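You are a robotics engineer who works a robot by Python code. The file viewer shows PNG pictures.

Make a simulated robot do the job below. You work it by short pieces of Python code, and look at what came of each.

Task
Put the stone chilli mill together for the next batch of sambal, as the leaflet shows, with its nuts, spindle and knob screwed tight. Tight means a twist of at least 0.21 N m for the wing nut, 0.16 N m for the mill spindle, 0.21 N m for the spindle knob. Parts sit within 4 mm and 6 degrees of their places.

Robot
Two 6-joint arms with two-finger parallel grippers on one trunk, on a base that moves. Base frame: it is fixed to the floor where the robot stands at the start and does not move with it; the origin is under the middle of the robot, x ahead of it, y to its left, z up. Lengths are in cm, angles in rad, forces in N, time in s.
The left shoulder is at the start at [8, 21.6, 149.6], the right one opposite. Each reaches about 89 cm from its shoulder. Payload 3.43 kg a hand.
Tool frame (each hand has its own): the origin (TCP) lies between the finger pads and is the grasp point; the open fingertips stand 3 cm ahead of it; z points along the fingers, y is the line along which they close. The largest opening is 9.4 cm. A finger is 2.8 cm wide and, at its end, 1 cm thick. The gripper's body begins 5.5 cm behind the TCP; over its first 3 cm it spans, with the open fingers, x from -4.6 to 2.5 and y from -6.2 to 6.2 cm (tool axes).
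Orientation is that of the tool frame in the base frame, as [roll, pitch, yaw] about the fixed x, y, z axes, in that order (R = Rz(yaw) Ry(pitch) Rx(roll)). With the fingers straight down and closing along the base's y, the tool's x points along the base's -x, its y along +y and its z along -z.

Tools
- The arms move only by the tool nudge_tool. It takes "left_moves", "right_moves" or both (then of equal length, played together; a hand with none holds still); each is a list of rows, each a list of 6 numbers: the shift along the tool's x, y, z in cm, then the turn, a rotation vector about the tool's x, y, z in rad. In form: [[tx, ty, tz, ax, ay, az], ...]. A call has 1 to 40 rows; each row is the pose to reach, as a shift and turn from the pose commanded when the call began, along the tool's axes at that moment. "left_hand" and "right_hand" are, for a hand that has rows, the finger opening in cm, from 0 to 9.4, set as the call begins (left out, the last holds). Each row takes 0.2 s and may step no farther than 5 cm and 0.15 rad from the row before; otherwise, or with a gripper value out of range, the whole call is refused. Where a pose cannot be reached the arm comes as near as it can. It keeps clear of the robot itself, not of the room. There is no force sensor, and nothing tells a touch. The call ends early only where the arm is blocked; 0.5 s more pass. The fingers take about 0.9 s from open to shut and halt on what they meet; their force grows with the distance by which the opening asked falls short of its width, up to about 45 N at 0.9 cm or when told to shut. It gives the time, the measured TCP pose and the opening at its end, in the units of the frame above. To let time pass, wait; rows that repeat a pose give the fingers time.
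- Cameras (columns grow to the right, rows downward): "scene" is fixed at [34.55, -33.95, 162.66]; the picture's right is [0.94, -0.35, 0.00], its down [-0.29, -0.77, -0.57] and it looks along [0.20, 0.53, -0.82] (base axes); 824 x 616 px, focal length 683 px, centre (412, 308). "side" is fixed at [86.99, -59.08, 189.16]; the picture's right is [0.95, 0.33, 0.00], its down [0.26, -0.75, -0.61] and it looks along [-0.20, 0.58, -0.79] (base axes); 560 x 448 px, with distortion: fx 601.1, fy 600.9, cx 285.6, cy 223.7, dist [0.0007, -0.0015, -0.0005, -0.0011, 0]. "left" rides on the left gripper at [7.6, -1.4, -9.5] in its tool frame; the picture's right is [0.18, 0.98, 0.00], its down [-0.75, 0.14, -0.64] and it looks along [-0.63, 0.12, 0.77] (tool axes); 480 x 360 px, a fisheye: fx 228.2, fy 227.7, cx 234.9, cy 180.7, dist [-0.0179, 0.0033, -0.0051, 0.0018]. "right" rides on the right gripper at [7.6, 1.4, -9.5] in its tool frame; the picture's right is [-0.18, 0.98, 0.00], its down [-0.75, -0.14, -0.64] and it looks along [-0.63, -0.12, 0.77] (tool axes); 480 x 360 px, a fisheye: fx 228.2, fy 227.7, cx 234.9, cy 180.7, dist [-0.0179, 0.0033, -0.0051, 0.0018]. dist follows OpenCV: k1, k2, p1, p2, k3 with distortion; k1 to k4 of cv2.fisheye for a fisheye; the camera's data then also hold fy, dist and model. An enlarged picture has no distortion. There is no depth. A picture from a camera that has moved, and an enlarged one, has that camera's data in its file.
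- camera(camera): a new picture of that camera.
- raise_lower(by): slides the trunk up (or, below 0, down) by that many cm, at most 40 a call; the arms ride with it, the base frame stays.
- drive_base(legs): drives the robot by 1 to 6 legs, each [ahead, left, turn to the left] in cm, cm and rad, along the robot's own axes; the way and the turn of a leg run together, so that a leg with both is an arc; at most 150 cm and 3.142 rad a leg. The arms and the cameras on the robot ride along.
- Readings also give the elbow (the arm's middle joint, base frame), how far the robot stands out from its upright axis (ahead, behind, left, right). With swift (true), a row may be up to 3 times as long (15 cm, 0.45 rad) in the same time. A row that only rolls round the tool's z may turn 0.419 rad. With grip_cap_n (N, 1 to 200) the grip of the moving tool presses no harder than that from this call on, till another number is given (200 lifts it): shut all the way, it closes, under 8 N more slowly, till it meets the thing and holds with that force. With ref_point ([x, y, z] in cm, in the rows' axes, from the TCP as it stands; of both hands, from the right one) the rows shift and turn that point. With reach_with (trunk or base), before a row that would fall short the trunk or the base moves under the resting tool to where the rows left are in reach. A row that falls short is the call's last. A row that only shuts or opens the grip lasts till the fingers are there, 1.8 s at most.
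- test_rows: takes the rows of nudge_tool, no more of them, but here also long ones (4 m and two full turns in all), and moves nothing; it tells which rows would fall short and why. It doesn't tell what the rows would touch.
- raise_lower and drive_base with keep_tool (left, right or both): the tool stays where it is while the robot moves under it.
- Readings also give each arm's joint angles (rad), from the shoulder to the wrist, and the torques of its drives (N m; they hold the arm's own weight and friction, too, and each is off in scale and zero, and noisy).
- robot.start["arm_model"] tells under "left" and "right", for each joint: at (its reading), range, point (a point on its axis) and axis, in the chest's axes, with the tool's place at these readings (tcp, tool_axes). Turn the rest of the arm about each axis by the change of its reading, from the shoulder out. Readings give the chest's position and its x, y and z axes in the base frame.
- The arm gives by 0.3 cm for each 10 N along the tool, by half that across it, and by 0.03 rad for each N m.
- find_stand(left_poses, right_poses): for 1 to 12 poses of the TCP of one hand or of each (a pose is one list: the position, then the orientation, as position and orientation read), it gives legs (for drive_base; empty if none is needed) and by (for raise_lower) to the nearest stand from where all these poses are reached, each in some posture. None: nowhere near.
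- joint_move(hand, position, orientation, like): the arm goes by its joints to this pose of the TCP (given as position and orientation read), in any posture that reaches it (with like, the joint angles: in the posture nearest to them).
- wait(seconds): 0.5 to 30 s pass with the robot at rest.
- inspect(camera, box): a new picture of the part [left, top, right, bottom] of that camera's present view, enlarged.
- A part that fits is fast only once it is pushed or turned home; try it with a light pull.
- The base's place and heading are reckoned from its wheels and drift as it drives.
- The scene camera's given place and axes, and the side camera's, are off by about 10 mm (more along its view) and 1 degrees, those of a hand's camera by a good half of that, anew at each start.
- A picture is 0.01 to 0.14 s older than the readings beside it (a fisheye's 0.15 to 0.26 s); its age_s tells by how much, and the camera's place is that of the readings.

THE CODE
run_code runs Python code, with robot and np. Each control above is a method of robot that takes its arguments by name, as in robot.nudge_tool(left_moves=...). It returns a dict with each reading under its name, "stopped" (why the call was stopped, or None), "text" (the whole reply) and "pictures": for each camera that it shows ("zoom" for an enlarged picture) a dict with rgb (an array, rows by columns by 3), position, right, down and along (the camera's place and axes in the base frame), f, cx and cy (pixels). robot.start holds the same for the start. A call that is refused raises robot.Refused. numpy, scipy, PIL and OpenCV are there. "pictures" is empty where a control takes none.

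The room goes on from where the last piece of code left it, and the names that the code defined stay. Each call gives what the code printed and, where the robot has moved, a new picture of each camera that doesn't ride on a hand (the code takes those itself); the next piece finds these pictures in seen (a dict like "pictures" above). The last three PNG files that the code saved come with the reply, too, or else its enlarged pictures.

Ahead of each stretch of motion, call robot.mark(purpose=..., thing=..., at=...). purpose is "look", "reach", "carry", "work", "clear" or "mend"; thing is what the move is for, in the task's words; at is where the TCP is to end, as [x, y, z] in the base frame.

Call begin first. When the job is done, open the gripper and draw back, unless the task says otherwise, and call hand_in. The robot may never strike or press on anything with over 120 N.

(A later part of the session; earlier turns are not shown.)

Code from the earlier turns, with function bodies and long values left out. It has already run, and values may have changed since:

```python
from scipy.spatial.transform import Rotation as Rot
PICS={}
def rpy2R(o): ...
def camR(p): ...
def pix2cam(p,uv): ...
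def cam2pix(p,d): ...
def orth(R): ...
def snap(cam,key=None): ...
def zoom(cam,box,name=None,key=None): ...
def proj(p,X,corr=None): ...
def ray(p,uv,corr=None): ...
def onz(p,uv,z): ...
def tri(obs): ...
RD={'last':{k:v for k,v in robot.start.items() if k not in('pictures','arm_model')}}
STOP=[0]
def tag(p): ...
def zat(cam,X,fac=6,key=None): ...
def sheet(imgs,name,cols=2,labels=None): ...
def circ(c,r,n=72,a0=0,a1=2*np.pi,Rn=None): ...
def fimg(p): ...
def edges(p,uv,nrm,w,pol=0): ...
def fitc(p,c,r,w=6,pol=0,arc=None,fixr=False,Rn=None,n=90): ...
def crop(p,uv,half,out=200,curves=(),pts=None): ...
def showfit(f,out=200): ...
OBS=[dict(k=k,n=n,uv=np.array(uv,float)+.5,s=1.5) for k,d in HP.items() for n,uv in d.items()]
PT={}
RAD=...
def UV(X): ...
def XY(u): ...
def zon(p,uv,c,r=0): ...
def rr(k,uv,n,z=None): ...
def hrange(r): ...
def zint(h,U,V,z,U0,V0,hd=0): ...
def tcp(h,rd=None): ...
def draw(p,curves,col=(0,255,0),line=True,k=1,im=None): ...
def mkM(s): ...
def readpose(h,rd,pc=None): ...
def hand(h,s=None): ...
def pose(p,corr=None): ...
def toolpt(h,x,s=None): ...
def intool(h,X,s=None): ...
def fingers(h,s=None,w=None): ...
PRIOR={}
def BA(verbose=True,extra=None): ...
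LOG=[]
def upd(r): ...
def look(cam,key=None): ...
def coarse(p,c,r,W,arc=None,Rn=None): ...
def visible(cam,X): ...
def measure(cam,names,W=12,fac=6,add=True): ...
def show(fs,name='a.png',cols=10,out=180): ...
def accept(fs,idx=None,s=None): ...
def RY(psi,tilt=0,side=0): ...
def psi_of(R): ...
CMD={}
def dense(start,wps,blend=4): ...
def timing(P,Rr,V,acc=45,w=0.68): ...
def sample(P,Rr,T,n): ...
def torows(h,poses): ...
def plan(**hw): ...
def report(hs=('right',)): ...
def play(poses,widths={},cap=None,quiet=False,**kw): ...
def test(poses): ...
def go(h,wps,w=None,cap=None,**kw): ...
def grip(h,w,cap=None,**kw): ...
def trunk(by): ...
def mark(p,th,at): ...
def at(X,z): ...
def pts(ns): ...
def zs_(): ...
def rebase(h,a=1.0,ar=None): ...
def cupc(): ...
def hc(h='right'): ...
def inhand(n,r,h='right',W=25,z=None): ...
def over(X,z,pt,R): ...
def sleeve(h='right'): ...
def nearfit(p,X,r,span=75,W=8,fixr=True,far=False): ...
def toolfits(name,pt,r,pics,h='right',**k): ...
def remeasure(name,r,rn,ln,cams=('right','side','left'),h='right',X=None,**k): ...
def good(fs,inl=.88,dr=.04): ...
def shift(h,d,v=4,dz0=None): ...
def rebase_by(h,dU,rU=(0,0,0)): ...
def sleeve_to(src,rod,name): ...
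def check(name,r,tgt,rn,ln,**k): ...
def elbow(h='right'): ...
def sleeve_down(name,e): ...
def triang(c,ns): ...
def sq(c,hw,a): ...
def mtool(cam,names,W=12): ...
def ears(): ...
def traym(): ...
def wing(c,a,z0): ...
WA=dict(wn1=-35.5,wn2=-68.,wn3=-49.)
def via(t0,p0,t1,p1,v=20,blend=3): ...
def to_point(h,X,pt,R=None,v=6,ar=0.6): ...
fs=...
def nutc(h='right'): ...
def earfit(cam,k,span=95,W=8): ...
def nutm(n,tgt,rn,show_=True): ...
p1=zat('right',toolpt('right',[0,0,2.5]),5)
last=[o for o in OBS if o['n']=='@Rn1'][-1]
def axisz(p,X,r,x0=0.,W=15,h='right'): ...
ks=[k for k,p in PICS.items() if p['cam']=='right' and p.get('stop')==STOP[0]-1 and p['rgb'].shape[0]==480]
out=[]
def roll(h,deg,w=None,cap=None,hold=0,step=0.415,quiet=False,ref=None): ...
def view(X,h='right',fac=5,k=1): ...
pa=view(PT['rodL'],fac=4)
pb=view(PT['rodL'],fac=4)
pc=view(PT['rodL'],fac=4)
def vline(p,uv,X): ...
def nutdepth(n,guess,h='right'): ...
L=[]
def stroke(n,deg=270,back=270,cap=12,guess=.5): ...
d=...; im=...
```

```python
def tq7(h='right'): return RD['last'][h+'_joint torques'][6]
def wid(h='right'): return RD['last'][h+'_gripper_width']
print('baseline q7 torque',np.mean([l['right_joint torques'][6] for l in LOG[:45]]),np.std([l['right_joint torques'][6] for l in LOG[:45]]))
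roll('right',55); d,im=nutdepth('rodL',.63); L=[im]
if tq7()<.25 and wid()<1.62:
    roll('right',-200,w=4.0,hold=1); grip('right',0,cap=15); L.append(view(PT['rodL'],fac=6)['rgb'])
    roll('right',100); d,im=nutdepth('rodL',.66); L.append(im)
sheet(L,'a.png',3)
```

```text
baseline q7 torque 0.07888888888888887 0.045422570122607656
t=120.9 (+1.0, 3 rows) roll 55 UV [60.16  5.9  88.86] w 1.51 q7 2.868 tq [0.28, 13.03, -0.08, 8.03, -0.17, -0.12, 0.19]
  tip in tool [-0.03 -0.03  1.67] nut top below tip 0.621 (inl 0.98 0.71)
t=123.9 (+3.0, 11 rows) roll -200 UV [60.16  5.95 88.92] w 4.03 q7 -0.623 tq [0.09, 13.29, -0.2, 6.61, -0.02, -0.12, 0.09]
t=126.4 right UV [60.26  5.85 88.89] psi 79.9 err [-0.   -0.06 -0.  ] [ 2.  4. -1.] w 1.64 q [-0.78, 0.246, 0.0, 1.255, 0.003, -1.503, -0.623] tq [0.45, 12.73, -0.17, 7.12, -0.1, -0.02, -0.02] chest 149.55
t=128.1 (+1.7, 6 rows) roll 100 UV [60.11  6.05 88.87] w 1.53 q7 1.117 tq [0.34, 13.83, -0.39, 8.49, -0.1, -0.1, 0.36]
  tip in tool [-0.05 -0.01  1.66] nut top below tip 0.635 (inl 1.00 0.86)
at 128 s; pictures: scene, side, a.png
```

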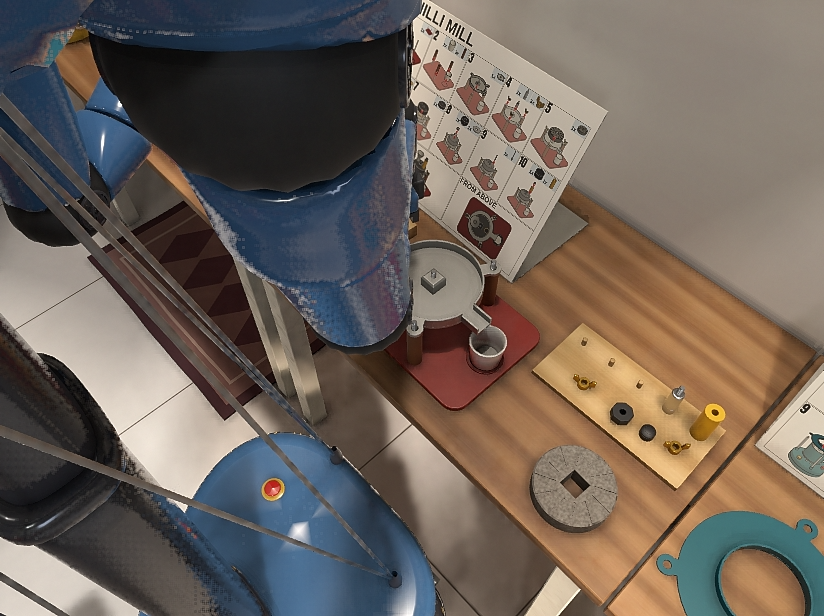

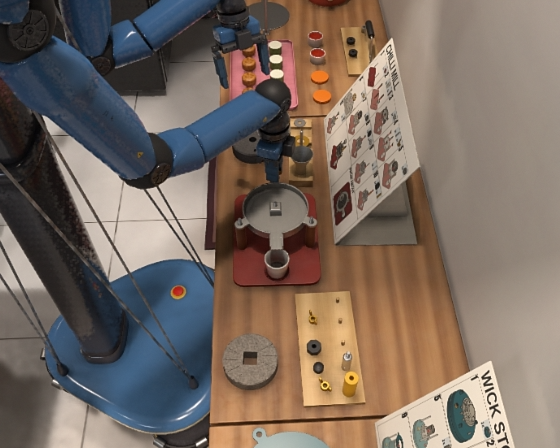

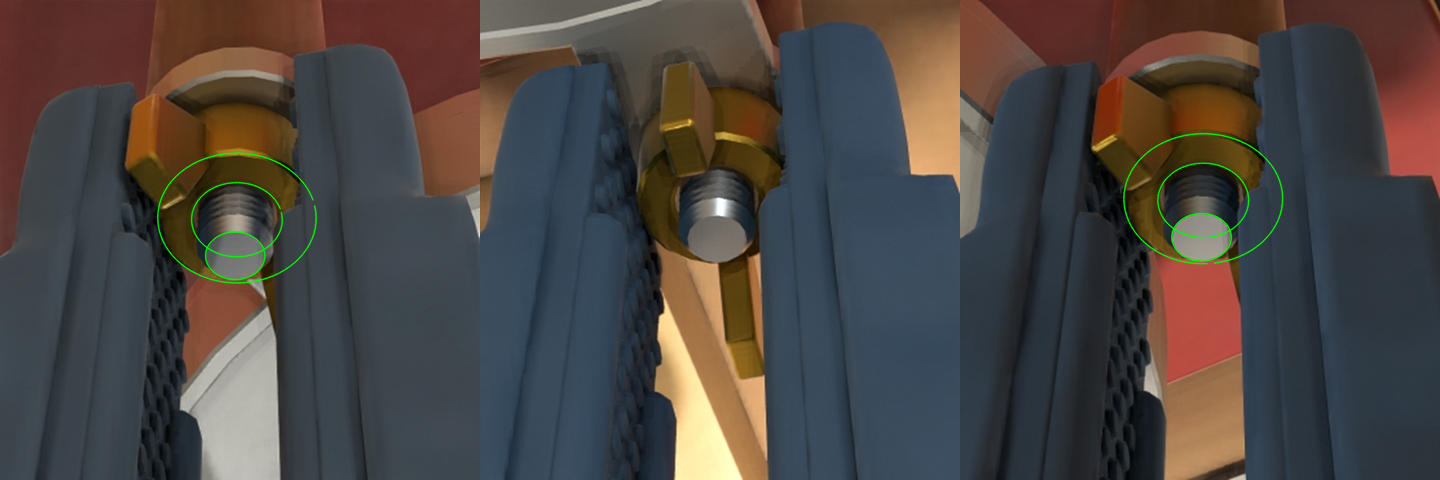

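```python
roll('right',25); d,im=nutdepth('rodL',.65); L=[im]; look('left'); look('side')
sheet(L+[zat('left',PT['rodL']),zat('side',PT['rodL'])],'a.png',3)
```

```text
t=128.9 (+0.8, 2 rows) roll 25 UV [60.12  6.07 88.87] w 1.54 q7 1.553 tq [0.96, 11.7, 0.17, 7.22, 0.02, -0.24, 0.18]
  tip in tool [-0.05 -0.01  1.65] nut top below tip 0.642 (inl 0.99 0.80)
at 129 s; pictures: scene, side, a.png
```

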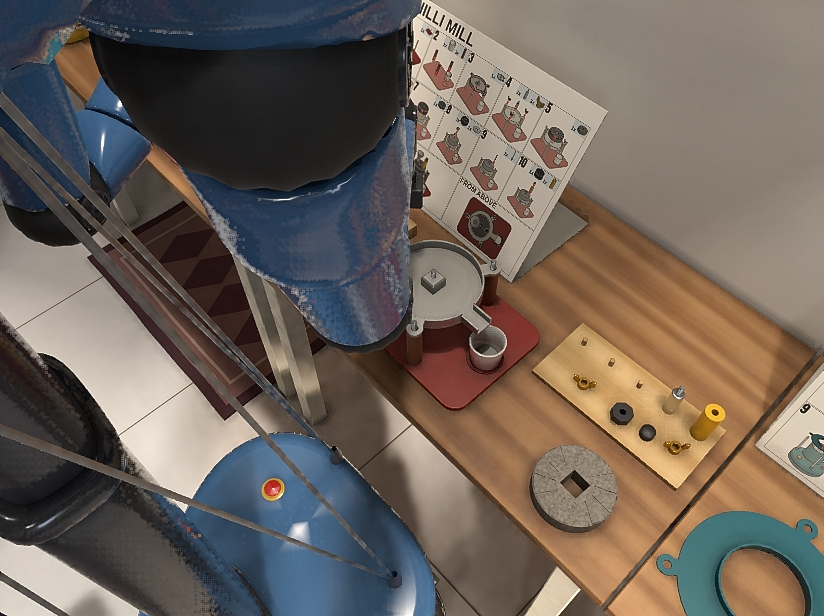

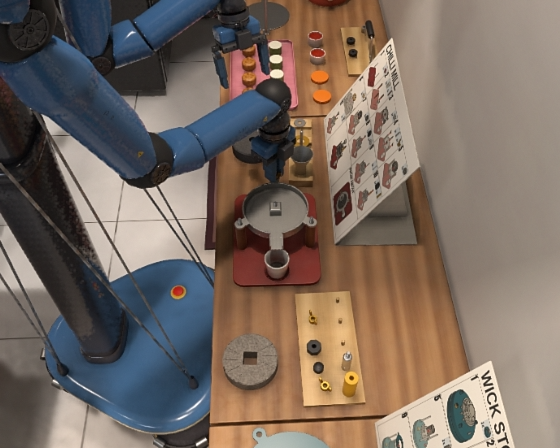

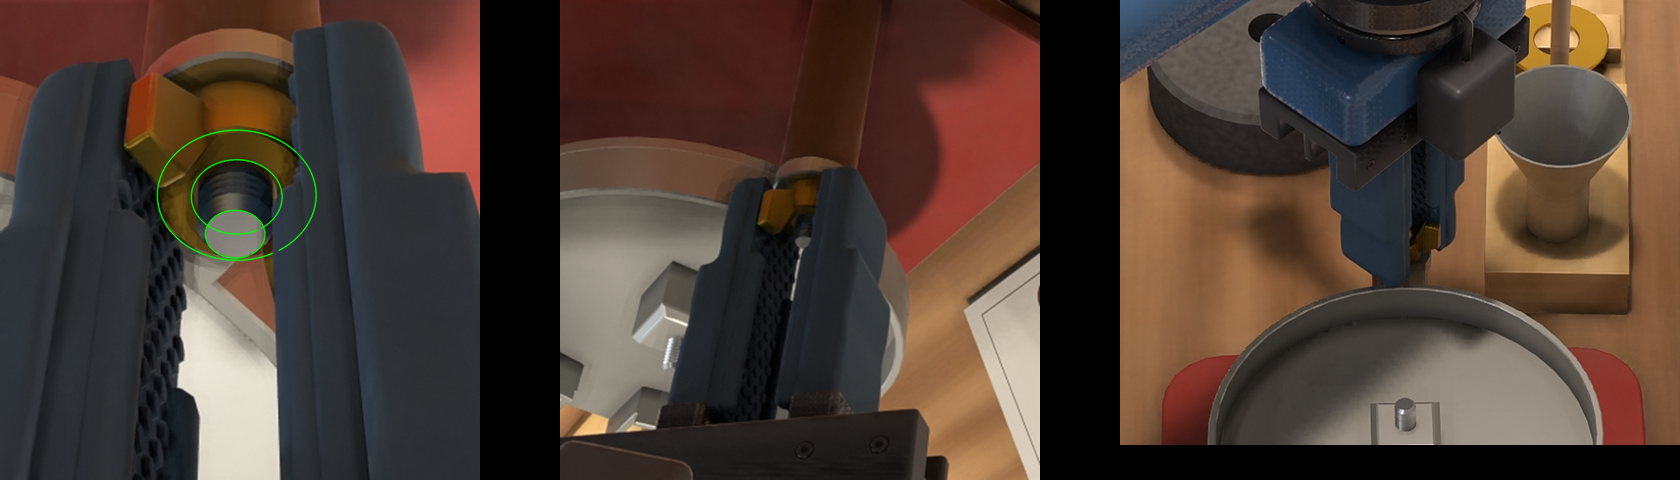

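```python
L=[]
for k in range(2):
    roll('right',38); d,im=nutdepth('rodL',.66); L.append(im)
    if wid()>1.7 or tq7()>.45: break
sheet(L,'a.png',3)
```

```text
t=129.7 (+0.8, 2 rows) roll 38 UV [60.14  6.09 88.86] w 1.57 q7 2.211 tq [1.06, 12.2, -0.27, 6.98, -0.01, -0.77, 0.48]
  tip in tool [-0.02 -0.    1.61] nut top below tip 0.641 (inl 0.91 0.78)
at 130 s; pictures: scene, side, a.png
```

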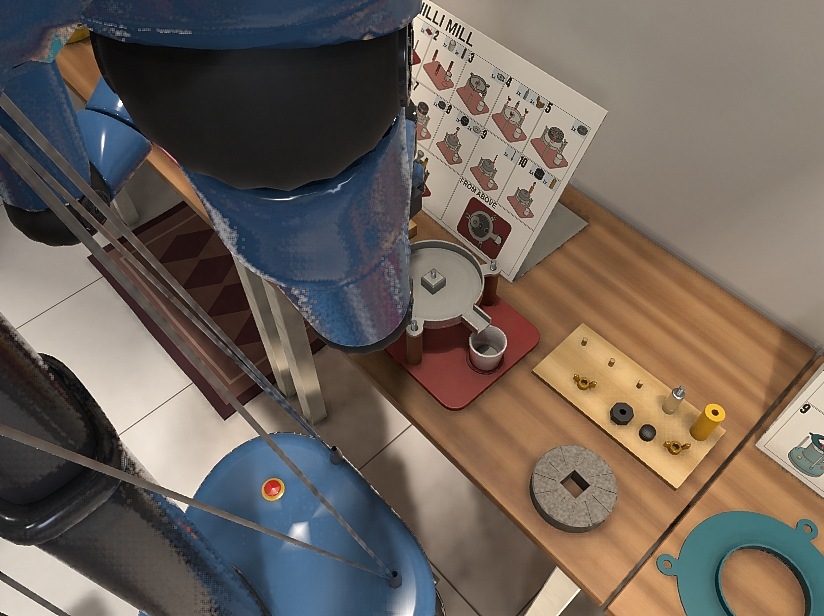

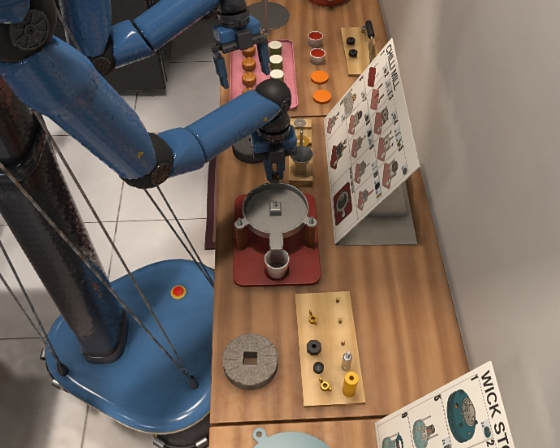

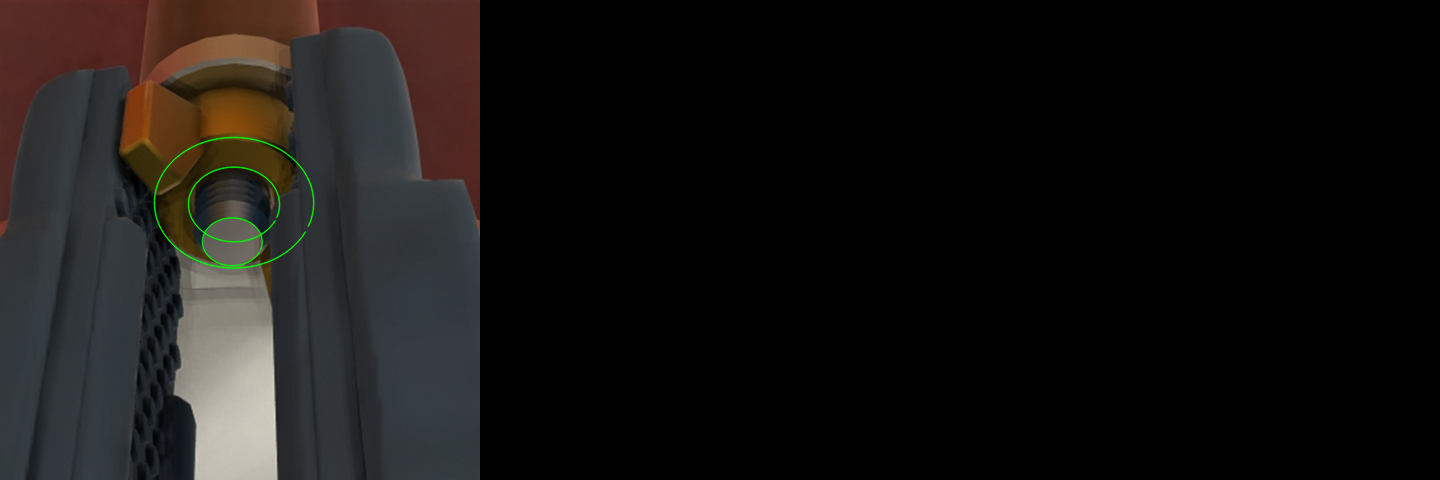

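```python
roll('right',20,step=.18); d,im=nutdepth('rodL',.66); sheet([im],'a.png',1)
```

```text
t=130.5 (+0.8, 2 rows) roll 20 UV [60.16  6.09 88.86] w 1.56 q7 2.56 tq [1.19, 12.8, -0.32, 7.05, -0.1, -0.74, 0.49]
  tip in tool [-0.01  0.    1.61] nut top below tip 0.677 (inl 0.91 0.77)
at 130 s; pictures: scene, side, a.png
```

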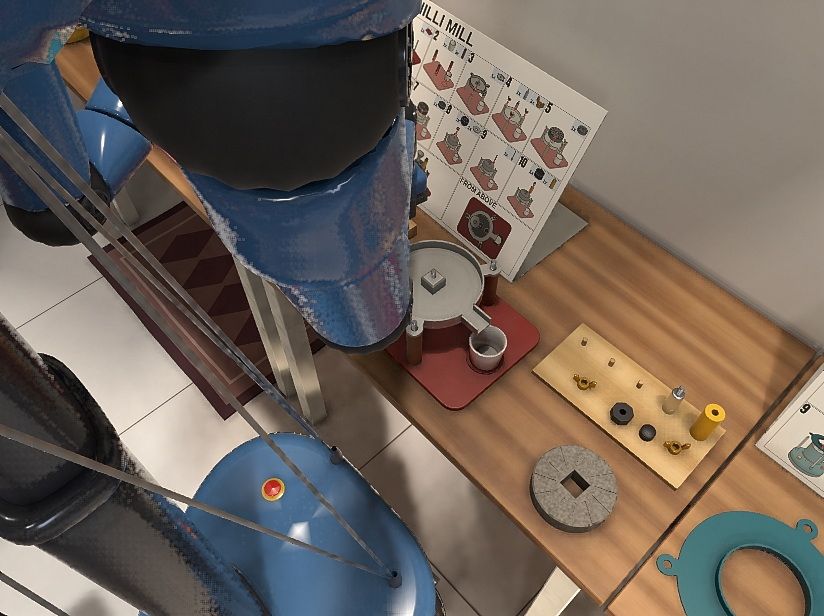

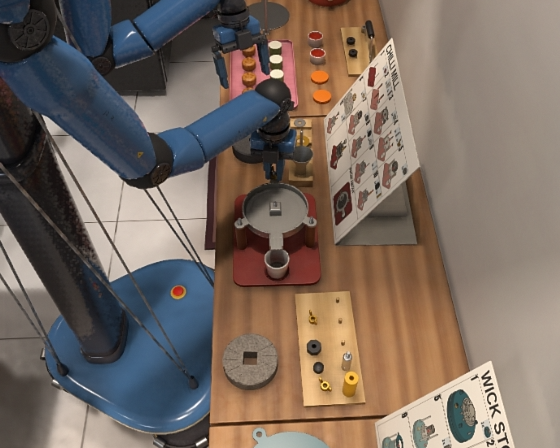

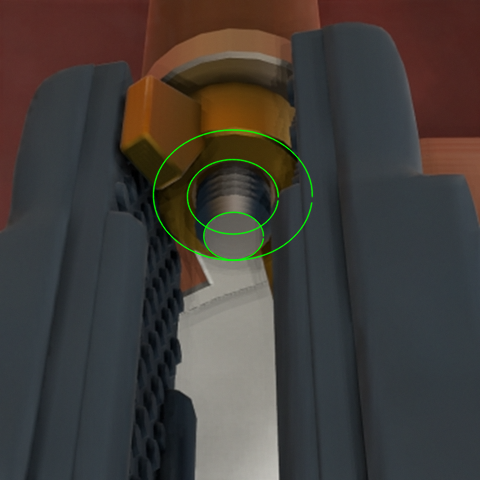

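```python
def curpsi(h='right'):
    q=RD['last'][h+'_joint angles']; raw=np.degrees(-(q[0]+q[6]) if h=='right' else q[0]+q[6]); p=psi_of(CMD[h][1]); return p+360*np.round((raw-p)/360)
def fetch(n,psi,zup,zhov,thing,w,zover=90,zgrasp=80.05):
    t=CMD['right'][0]; p0=curpsi(); g=at(PT[n],zhov)+XY([.1,0,0.1]); mark('reach',thing,at(g,zgrasp))
    sg=np.sign(psi-p0); pe=psi-sg*min(20,abs(psi-p0)*.2)
    wp=[(at(t,zup),CMD['right'][1],16,1.5)]+via(at(t,zup),p0,at(g,zover),pe)+[(g,RY(psi),10)]
    ps=plan(right=wp); tx=test(ps); assert 'short' not in tx,tx; play(ps,{'right':w})
mark('clear','wing nut',CMD['right'][0]+[0,0,4]); grip('right',3.6,cap=200)
ps2=WA['wn2']+180
fetch('wn2',ps2,93,83,'wing nut',None)
fs=measure('right',['wn2','knob','cup2'],W=25)+measure('left',['rodL','uc','small','feed','stud2'],W=10); show(fs,cols=9)
look('side'); sheet([crop(p,proj(p,at(PT['rodL'],86.2))[0],p['f']/np.linalg.norm(pose(p)[1]-PT['rodL'])*2.3,500) for p in(zat('left',PT['rodL']),zat('side',PT['rodL']))],'b.png',2)
```

```text
t=131.6 right UV [60.28  6.13 88.96] psi -102.9 err [0.02 0.21 0.07] [1. 0. 2.] w 3.57 q [-0.785, 0.248, 0.0, 1.257, 0.0, -1.504, 2.573] tq [0.13, 13.33, -0.29, 7.07, -0.08, -0.18, 0.11] chest 149.56
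Traceback (most recent call last):
  File "code69", line 11, in <module>
    fetch('wn2',ps2,93,83,'wing nut',None)
    ~~~~~^^^^^^^^^^^^^^^^^^^^^^^^^^^^^^^^^
  File "code69", line 8, in fetch
    ps=plan(right=wp); tx=test(ps); assert 'short' not in tx,tx; play(ps,{'right':w})
                                           ^^^^^^^^^^^^^^^^^
AssertionError: right hand would fall short: row 26, 27, 28, 29, 30, 31, 32 (row 26: joint 6 at its end (1 is at the shoulder); short by 0.3 cm and 1.92 rad; another posture of the arm reaches the last pose; with reach_with the robot looks for a place from which the rows are in reach)
at 132 s; pictures: scene, side
```

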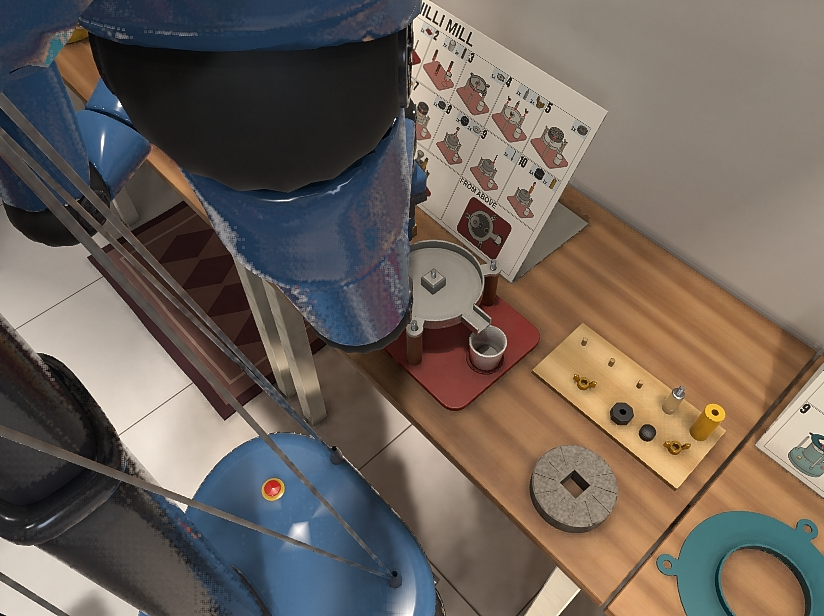

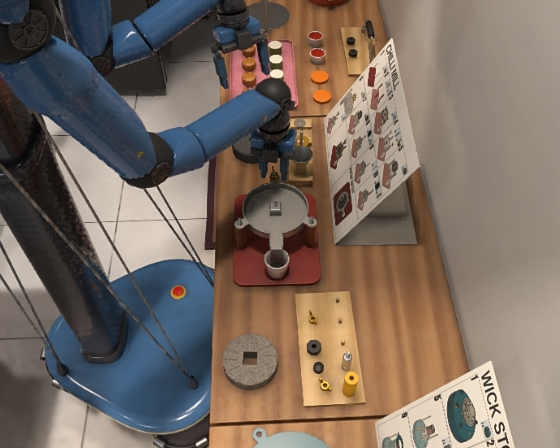

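```python
def torows(h,poses):
    t0,R0=CMD[h]; o=[]; prev=np.zeros(3)
    for t,R in poses:
        r=Rot.from_matrix(R0.T@R).as_rotvec(); n=np.linalg.norm(r)
        if n>1e-6:
            r2=r*(1-2*np.pi/n)
            if np.linalg.norm(r2-prev)<np.linalg.norm(r-prev): r=r2
        prev=r; o.append(np.r_[R0.T@(t-t0),r].round(5).tolist())
    return o
fetch('wn2',ps2,93,83,'wing nut',None)
fs=measure('right',['wn2','knob','cup2'],W=25)+measure('left',['rodL','uc','small','feed','stud2'],W=10); show(fs,cols=9)
look('side'); sheet([crop(p,proj(p,at(PT['rodL'],86.2))[0],p['f']/np.linalg.norm(pose(p)[1]-PT['rodL'])*2.3,500) for p in(zat('left',PT['rodL']),zat('side',PT['rodL']))],'b.png',2)
```

```text
t=138.4 right UV [ 67.33 -27.03  83.19] psi 111.9 err [0.01 0.11 0.09] [ 3.  5. -3.] w 3.57 q [0.054, 0.131, 0.0, 1.223, 0.002, -1.358, -2.018] tq [-0.04, 10.64, -0.37, 7.18, -0.07, -0.12, 0.09] chest 149.56
at 138 s; pictures: scene, side, a.png, b.png
```

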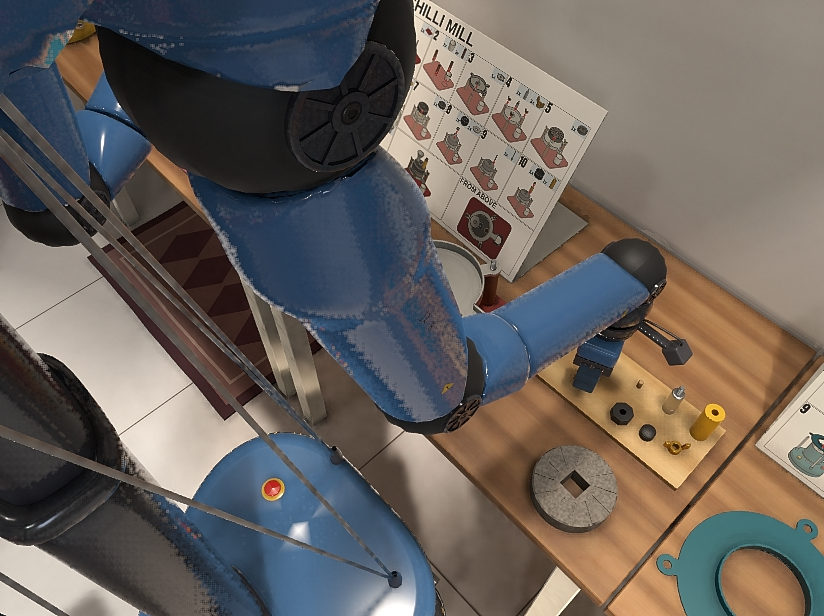

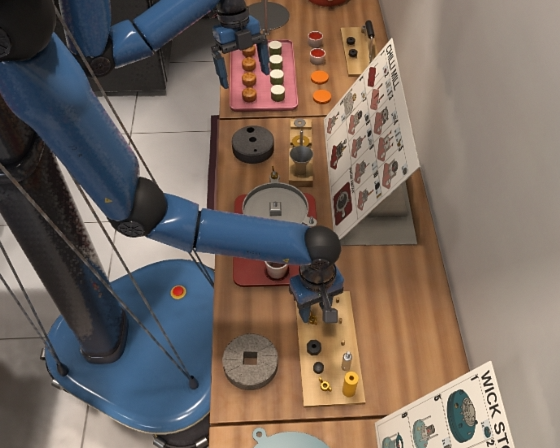

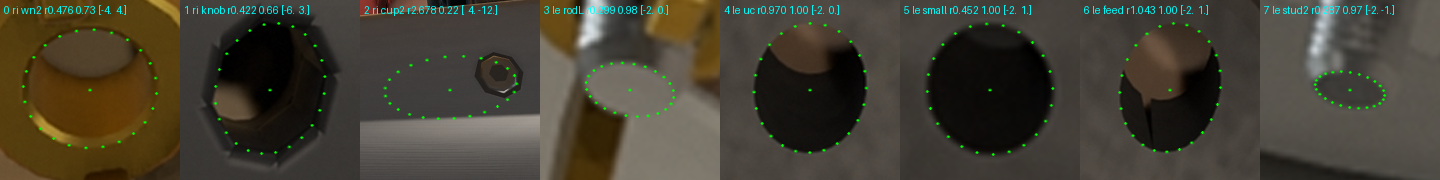

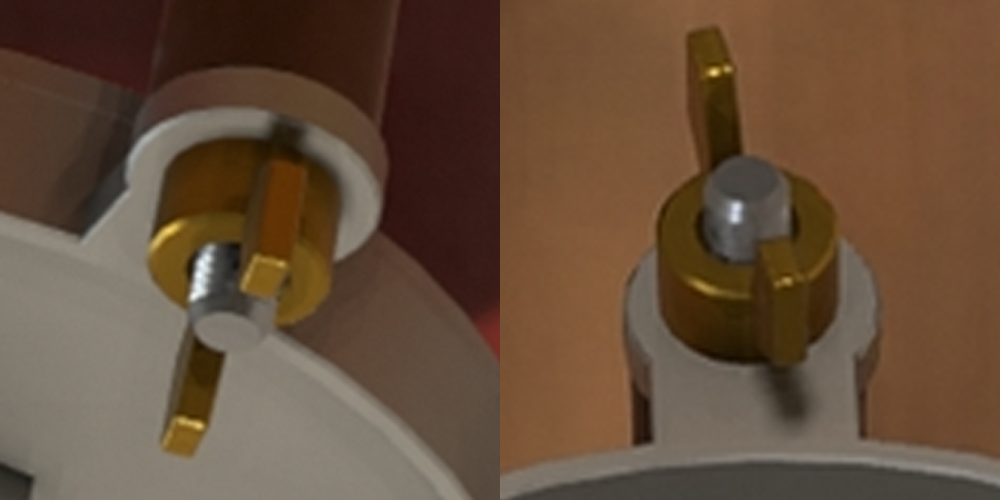

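```python
accept(fs,[0,3,4,5,6,7]); BA(False); hc(); print(intool('right',PT['wn2']))
def nut_pick(n,psi,name,rod,PSI):
    go('right',[to_point('right',PT[n],[0,0,2.2],RY(psi))]); grip('right',0)
    f=inhand(n,.48); N=intool('right',f['c']); N[1]=-.015
    PT[name]=N; RAD[name]=.48; PRIOR[name]=(N.copy(),.04)
    g=over(PT[rod],87.16+.45+.95,N,RY(PSI))+XY([.02,-.1,.05]); t=CMD['right'][0]
    mark('carry','wing nut',g)
    wp=[(at(t,93.5),RY(psi+.2*(PSI-psi)),18,4),(at(g,93.5),RY(PSI-3),20,2),(g,RY(PSI),6)]
    ps=plan(right=wp); tx=test(ps); assert 'short' not in tx,tx; play(ps); return f
f=nut_pick('wn2',ps2,'@Rn2','rodF',187.)
def nut_look(name,k):
    fs=mtool('right',[name])+measure('right',['stud2','rodN','rodL','rodF','knob','wn3','small','uc'],W=22)+[earfit('right',k,100,W=20)]
    show(fs,cols=10); look('side'); look('left'); look('scene')
    pp=[zat(c,PT['rod'+k]) for c in('right','left','side')]
    cs=[circ(toolpt('right',PT[name]+[0,0,z]),.83) for z in(0,.95)]+[circ(PT['rod'+k],.3),circ(at(PT['rod'+k],85.6),.4)]
    sheet([draw(p,cs+fingers('right'),k=1.14) for p in pp],'b.png',3); return fs
fs=nut_look('@Rn2','F')
```

```text
hand-cmd right [-0.027  0.017  0.011] [ 1.9  4.2 -1.6]
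[0.002 0.052 5.218]
t=139.6 right UV [ 67.11 -27.08  80.13] psi 111.7 err [-0.13  0.07  0.05] [ 4.  8. -5.] w 3.57 q [0.056, 0.166, 0.0, 1.075, 0.002, -1.244, -2.018] tq [0.85, 11.6, 0.36, 6.52, -0.09, -0.01, -0.01] chest 149.56
t=140.6 right UV [ 67.12 -27.08  80.1 ] psi 111.7 err [-0.12  0.08  0.02] [-2.  0. -5.] w 1.57 q [0.052, 0.162, 0.0, 1.08, -0.005, -1.237, -2.012] tq [-0.12, 10.95, -0.09, 6.52, -0.07, -0.07, 0.11] chest 149.56
in tool [-0.039 -0.028  2.194] r 0.480 inl 0.71
t=144.2 right UV [68.13 -7.76 90.97] psi -173.0 err [ 0.15 -0.09  0.17] [-0.  5. -1.] w 1.57 q [-0.419, 0.204, 0.0, 1.375, 0.002, -1.585, -2.854] tq [0.27, 12.33, 0.01, 7.75, -0.07, -0.18, 0.12] chest 149.56
at 144 s; pictures: scene, side, a.png, b.png
```

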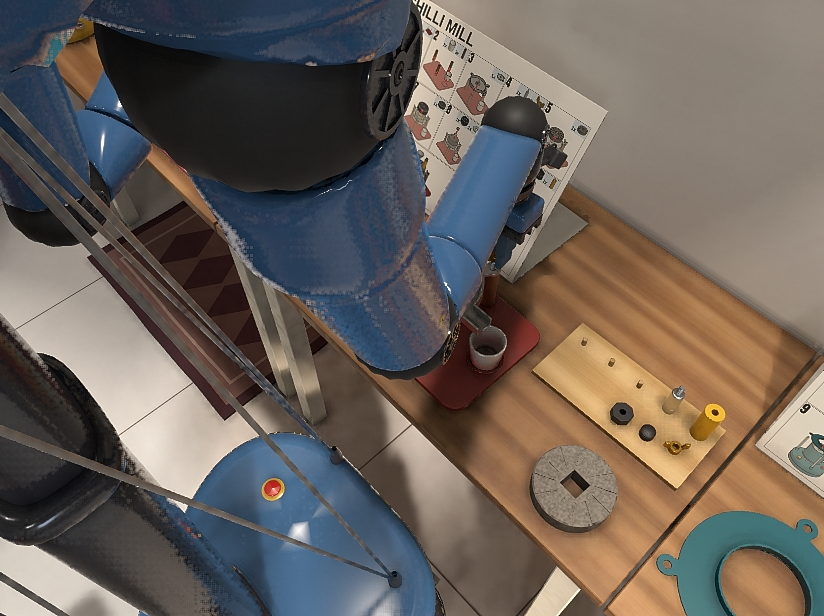

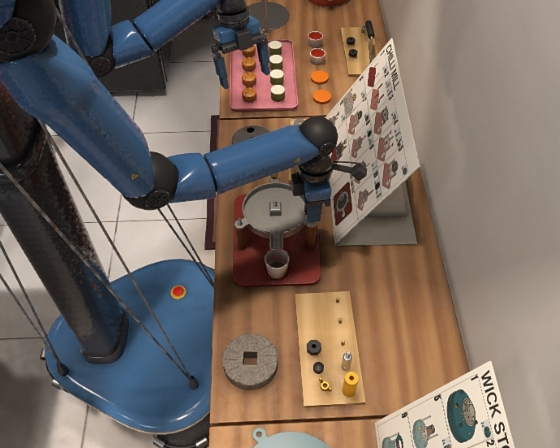

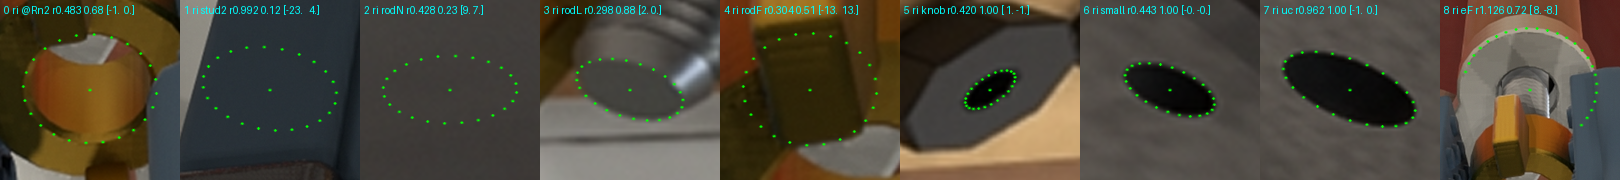

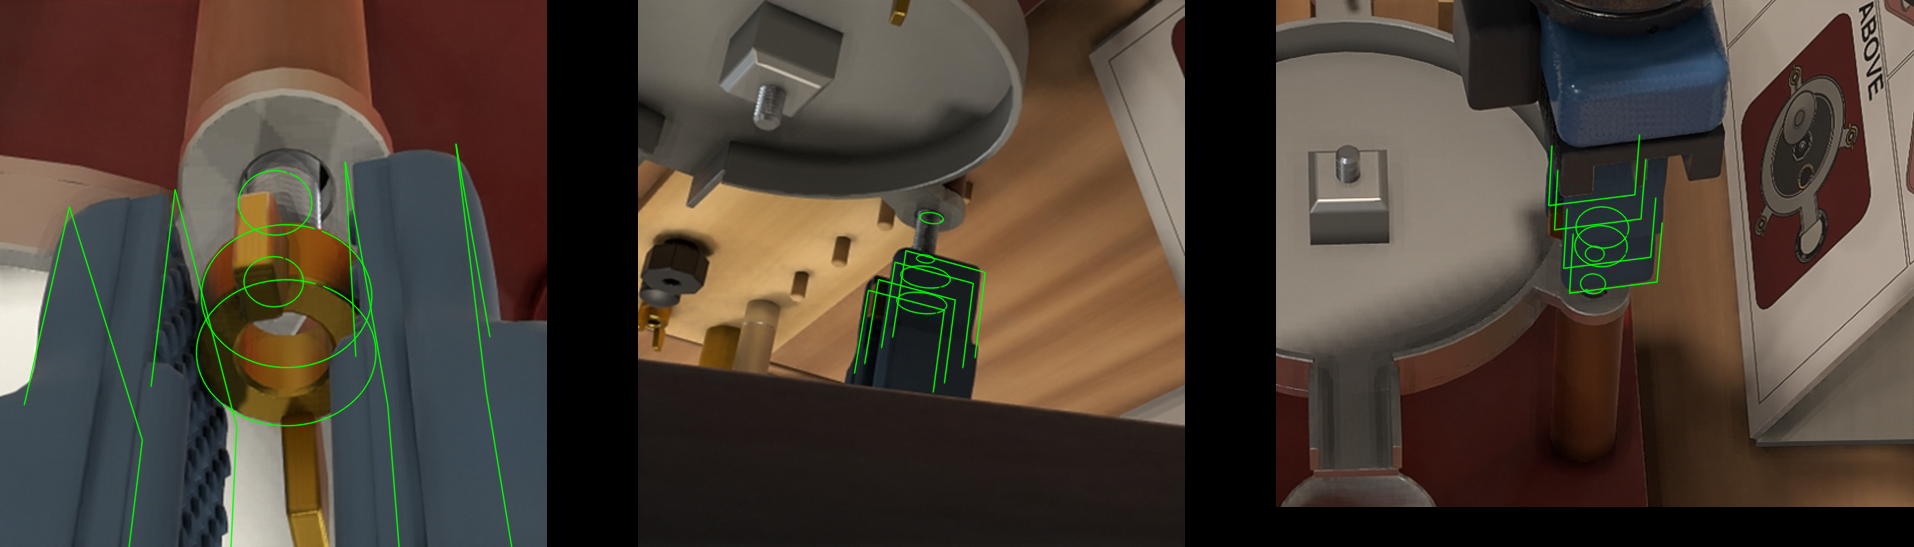

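```python
accept(fs,[3,5,6,7]); accept(fs,[0],s=1.5); accept(fs,[8],s=2); BA(False); hc()
e=toolpt('right',PT['@Rn2']+[0,0,.95])-PT['rodF']; print(PT['@Rn2'],UV(e),[(o['n'],round(o['e'],1)) for o in OBS[-6:]])
assert np.hypot(e[0],e[1])<.3
q0=elbow(); shift('right',[-e[0],-e[1],-e[2]-.55],2,-.2)
def tipintool(n,h='right',W=25):
    look(h); p=zat(h,PT[n]); f=fitc(p,coarse(p,PT[n],.3,W),.3,w=3); print('  tip in tool',intool(h,f['c']).round(2),round(f['inl'],2)); return p
sheet([tipintool('rodF')],'a.png',1)
```

```text
hand-cmd right [0.112 0.034 0.051] [-0.7  4.8  0.4]
[-0.039 -0.025  2.192] [ 0.112 -0.052  0.553] [('rodL', 0.5), ('knob', 0.1), ('small', 0.0), ('uc', 0.1), ('@Rn2', 0.2), ('eF', 1.2)]
t=145.3 right UV [67.79 -7.56 89.8 ] psi -173.0 err [-0.08  0.06  0.1 ] [ 0.  3. -1.] w 1.57 q [-0.421, 0.204, 0.0, 1.34, 0.002, -1.548, -2.85] tq [0.64, 12.63, -0.32, 7.09, 0.01, -0.15, -0.01] chest 149.56
  tip in tool [-0.13  0.04  2.57] 0.54
at 145 s; pictures: scene, side, a.png
```

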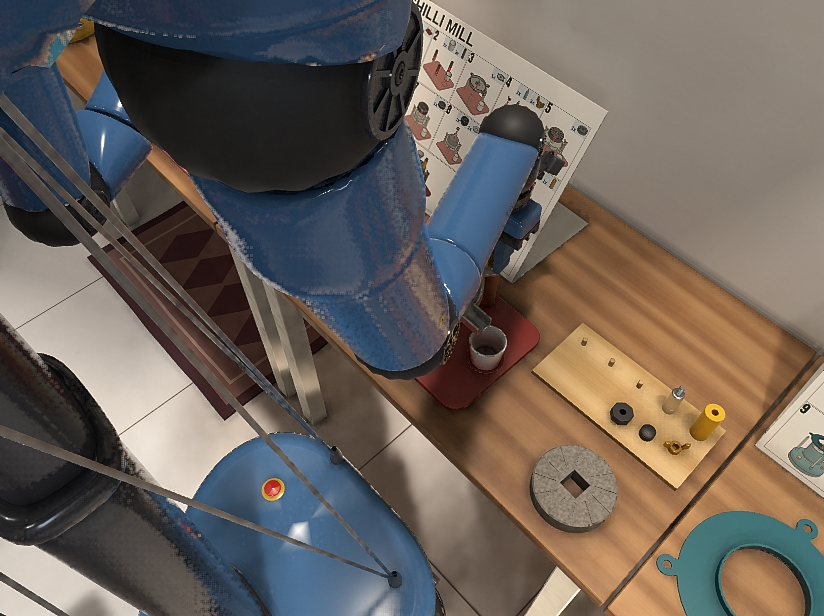

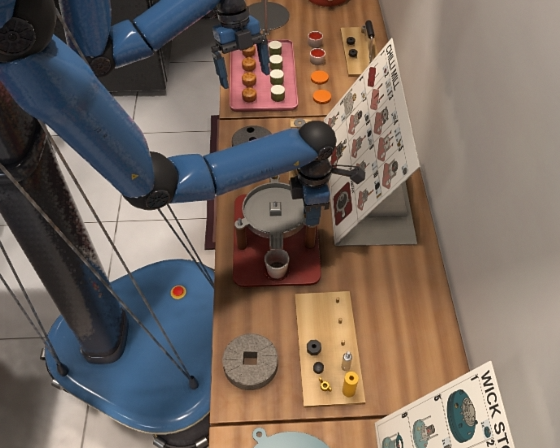

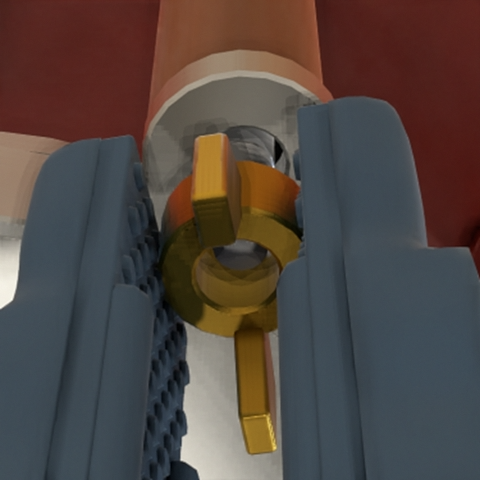

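```python
shift('right',[0,0,-.85],2)
d0,im=nutdepth('rodF',.25); L=[im]
assert elbow()<6.3 and .15<d0<.35
mark('work','wing nut',CMD['right'][0])
roll('right',326); d,im=nutdepth('rodF',d0+.11); L.append(im)
assert d-d0>.05
roll('right',-326,w=4.4,hold=1); grip('right',0,quiet=True); print(wid()); roll('right',326); d,im=nutdepth('rodF',d+.115); L.append(im)
sheet(L,'a.png',3)
```

```text
t=146.1 right UV [67.94 -7.57 89.21] psi -173.1 err [0.08 0.05 0.36] [-3.  1. -2.] w 1.57 q [-0.422, 0.209, 0.0, 1.311, -0.002, -1.524, -2.848] tq [-0.7, 11.48, -0.21, 5.81, 0.62, -0.16, 0.07] chest 149.56
  tip in tool [-0.07 -0.03  1.99] nut top below tip 0.279 (inl 0.97 0.63)
t=149.5 (+3.4, 15 rows) roll 326 UV [67.93 -7.67 88.91] w 1.57 q7 2.84 tq [-0.69, 11.28, 0.0, 7.39, 0.63, -0.1, 0.13]
  tip in tool [ 0.05 -0.01  1.72] nut top below tip 0.387 (inl 0.91 0.74)
t=153.5 (+4.0, 16 rows) roll -326 UV [67.89 -7.52 88.91] w 4.37 q7 -2.847 tq [0.0, 12.45, -0.11, 7.37, -0.14, -0.03, 0.07]
1.44
t=158.2 (+3.6, 15 rows) roll 326 UV [67.75 -7.81 88.7 ] w 1.44 q7 2.845 tq [-0.96, 12.79, -0.02, 7.92, 0.56, -0.03, 0.14]
  tip in tool [ 0.12 -0.02  1.54] nut top below tip 0.524 (inl 0.96 0.78)
at 158 s; pictures: scene, side, a.png
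```

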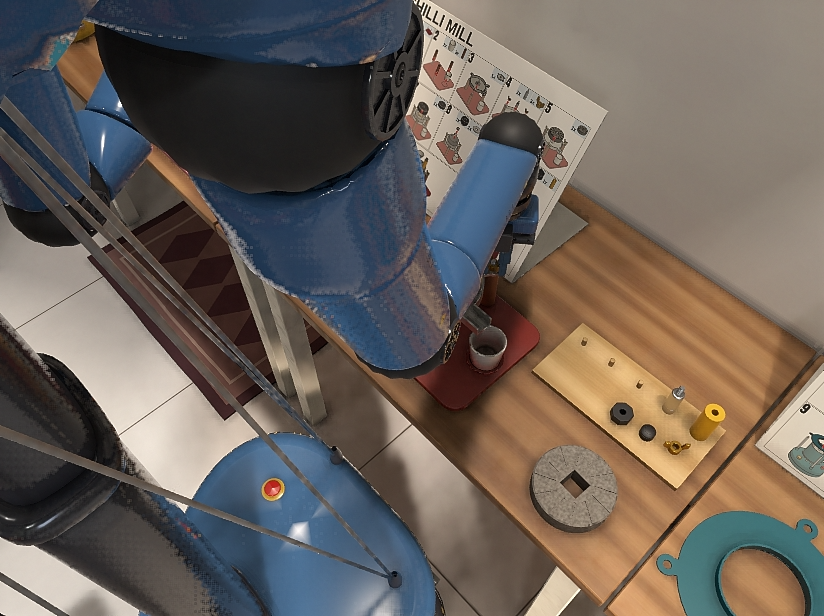

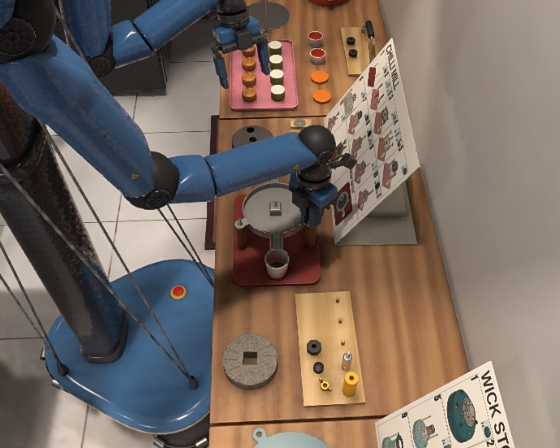

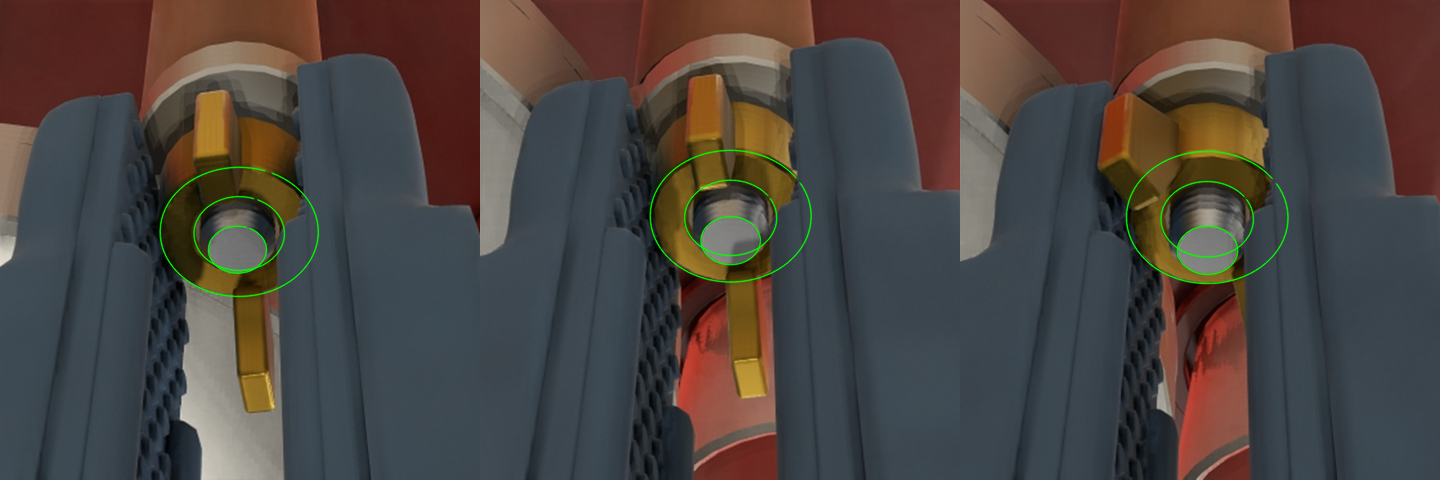

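```python
roll('right',-326,w=4.4,hold=1); grip('right',0,quiet=True); print(wid()); pa=view(PT['rodF'],fac=6); roll('right',326); d,im=nutdepth('rodF',d+.1)
sheet([pa,im],'a.png',2)
```

```text
t=162.3 (+4.1, 16 rows) roll -326 UV [67.87 -7.68 88.84] w 4.34 q7 -2.854 tq [0.06, 12.25, -0.04, 7.37, 0.0, -0.03, 0.04]
1.45
t=166.6 (+3.4, 15 rows) roll 326 UV [67.7  -7.71 88.81] w 1.45 q7 2.84 tq [-2.17, 14.6, -0.07, 9.19, 0.77, 0.48, 0.15]
  tip in tool [ 0.24 -0.02  1.53] nut top below tip 0.651 (inl 0.92 0.83)
at 167 s; pictures: scene, side, a.png
```

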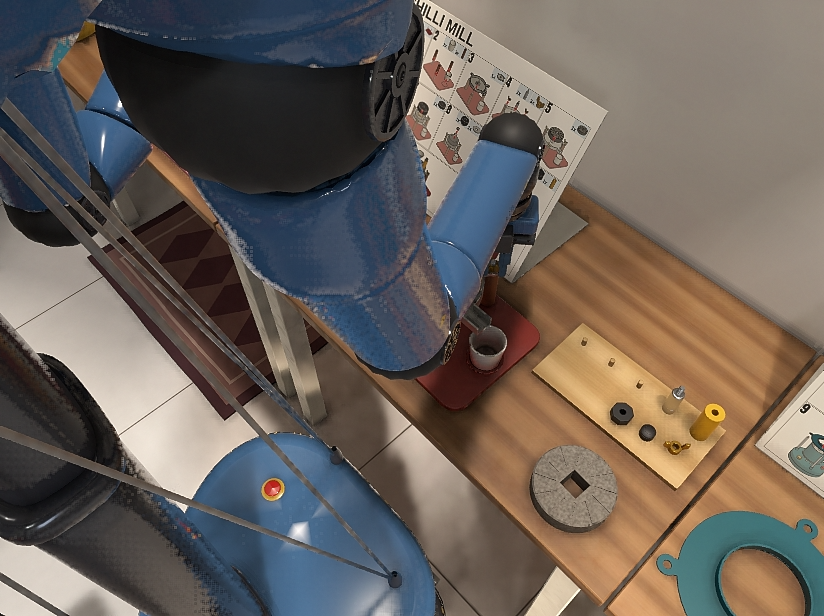

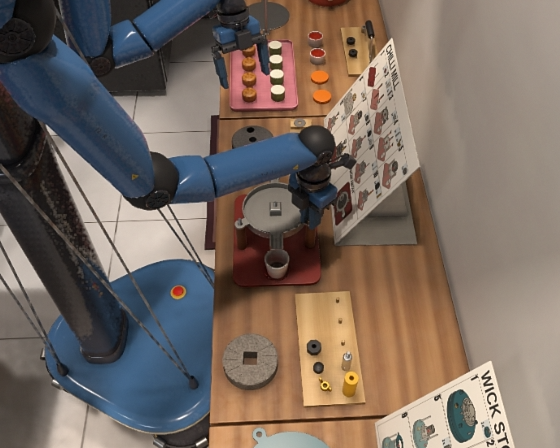

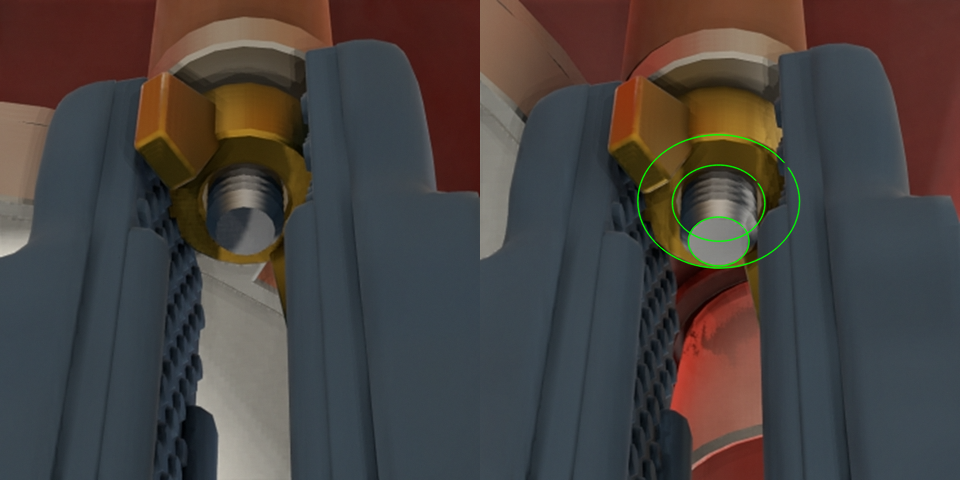

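```python
def tighten(n,first,target=.42,stepdeg=25,maxdeg=300,back=190,w=4.0):
    roll('right',-back,w=w,hold=1); grip('right',0,quiet=True)
    look('right'); p=zat('right',PT[n]); f=fitc(p,coarse(p,PT[n],.3,25),.3,w=3); x=intool('right',f['c']); print('  tip in tool',x.round(2),wid())
    ref=np.array([np.clip(x[0],-.25,.25),0,0]); tot=0; a=first
    while True:
        roll('right',a,ref=ref,step=.415 if a>60 else .25); tot+=a
        if tq7()>=target or tot+stepdeg>maxdeg or RD['last']['right_joint angles'][6]+np.radians(stepdeg)>2.87: break
        a=stepdeg
    return tot
tighten('rodF',135,maxdeg=190)
d,im=nutdepth('rodF',.67); sheet([im],'a.png',1)
```

```text
t=169.5 (+2.9, 10 rows) roll -190 UV [67.83 -7.61 88.85] w 3.98 q7 -0.478 tq [0.17, 12.71, -0.06, 7.66, 0.03, -0.12, 0.04]
  tip in tool [ 0.   -0.02  1.68] 1.52
t=172.2 (+1.8, 7 rows) roll 135 UV [67.84 -7.67 88.84] w 1.45 q7 1.874 tq [-0.57, 11.91, -0.1, 7.89, 0.67, -0.18, 0.37]
t=172.9 (+0.7, 2 rows) roll 25 UV [67.84 -7.66 88.84] w 1.45 q7 2.307 tq [-0.88, 11.98, -0.6, 7.61, 0.58, -0.29, 0.48]
  tip in tool [ 0.01 -0.01  1.56] nut top below tip 0.669 (inl 0.89 0.79)
at 173 s; pictures: scene, side, a.png
```

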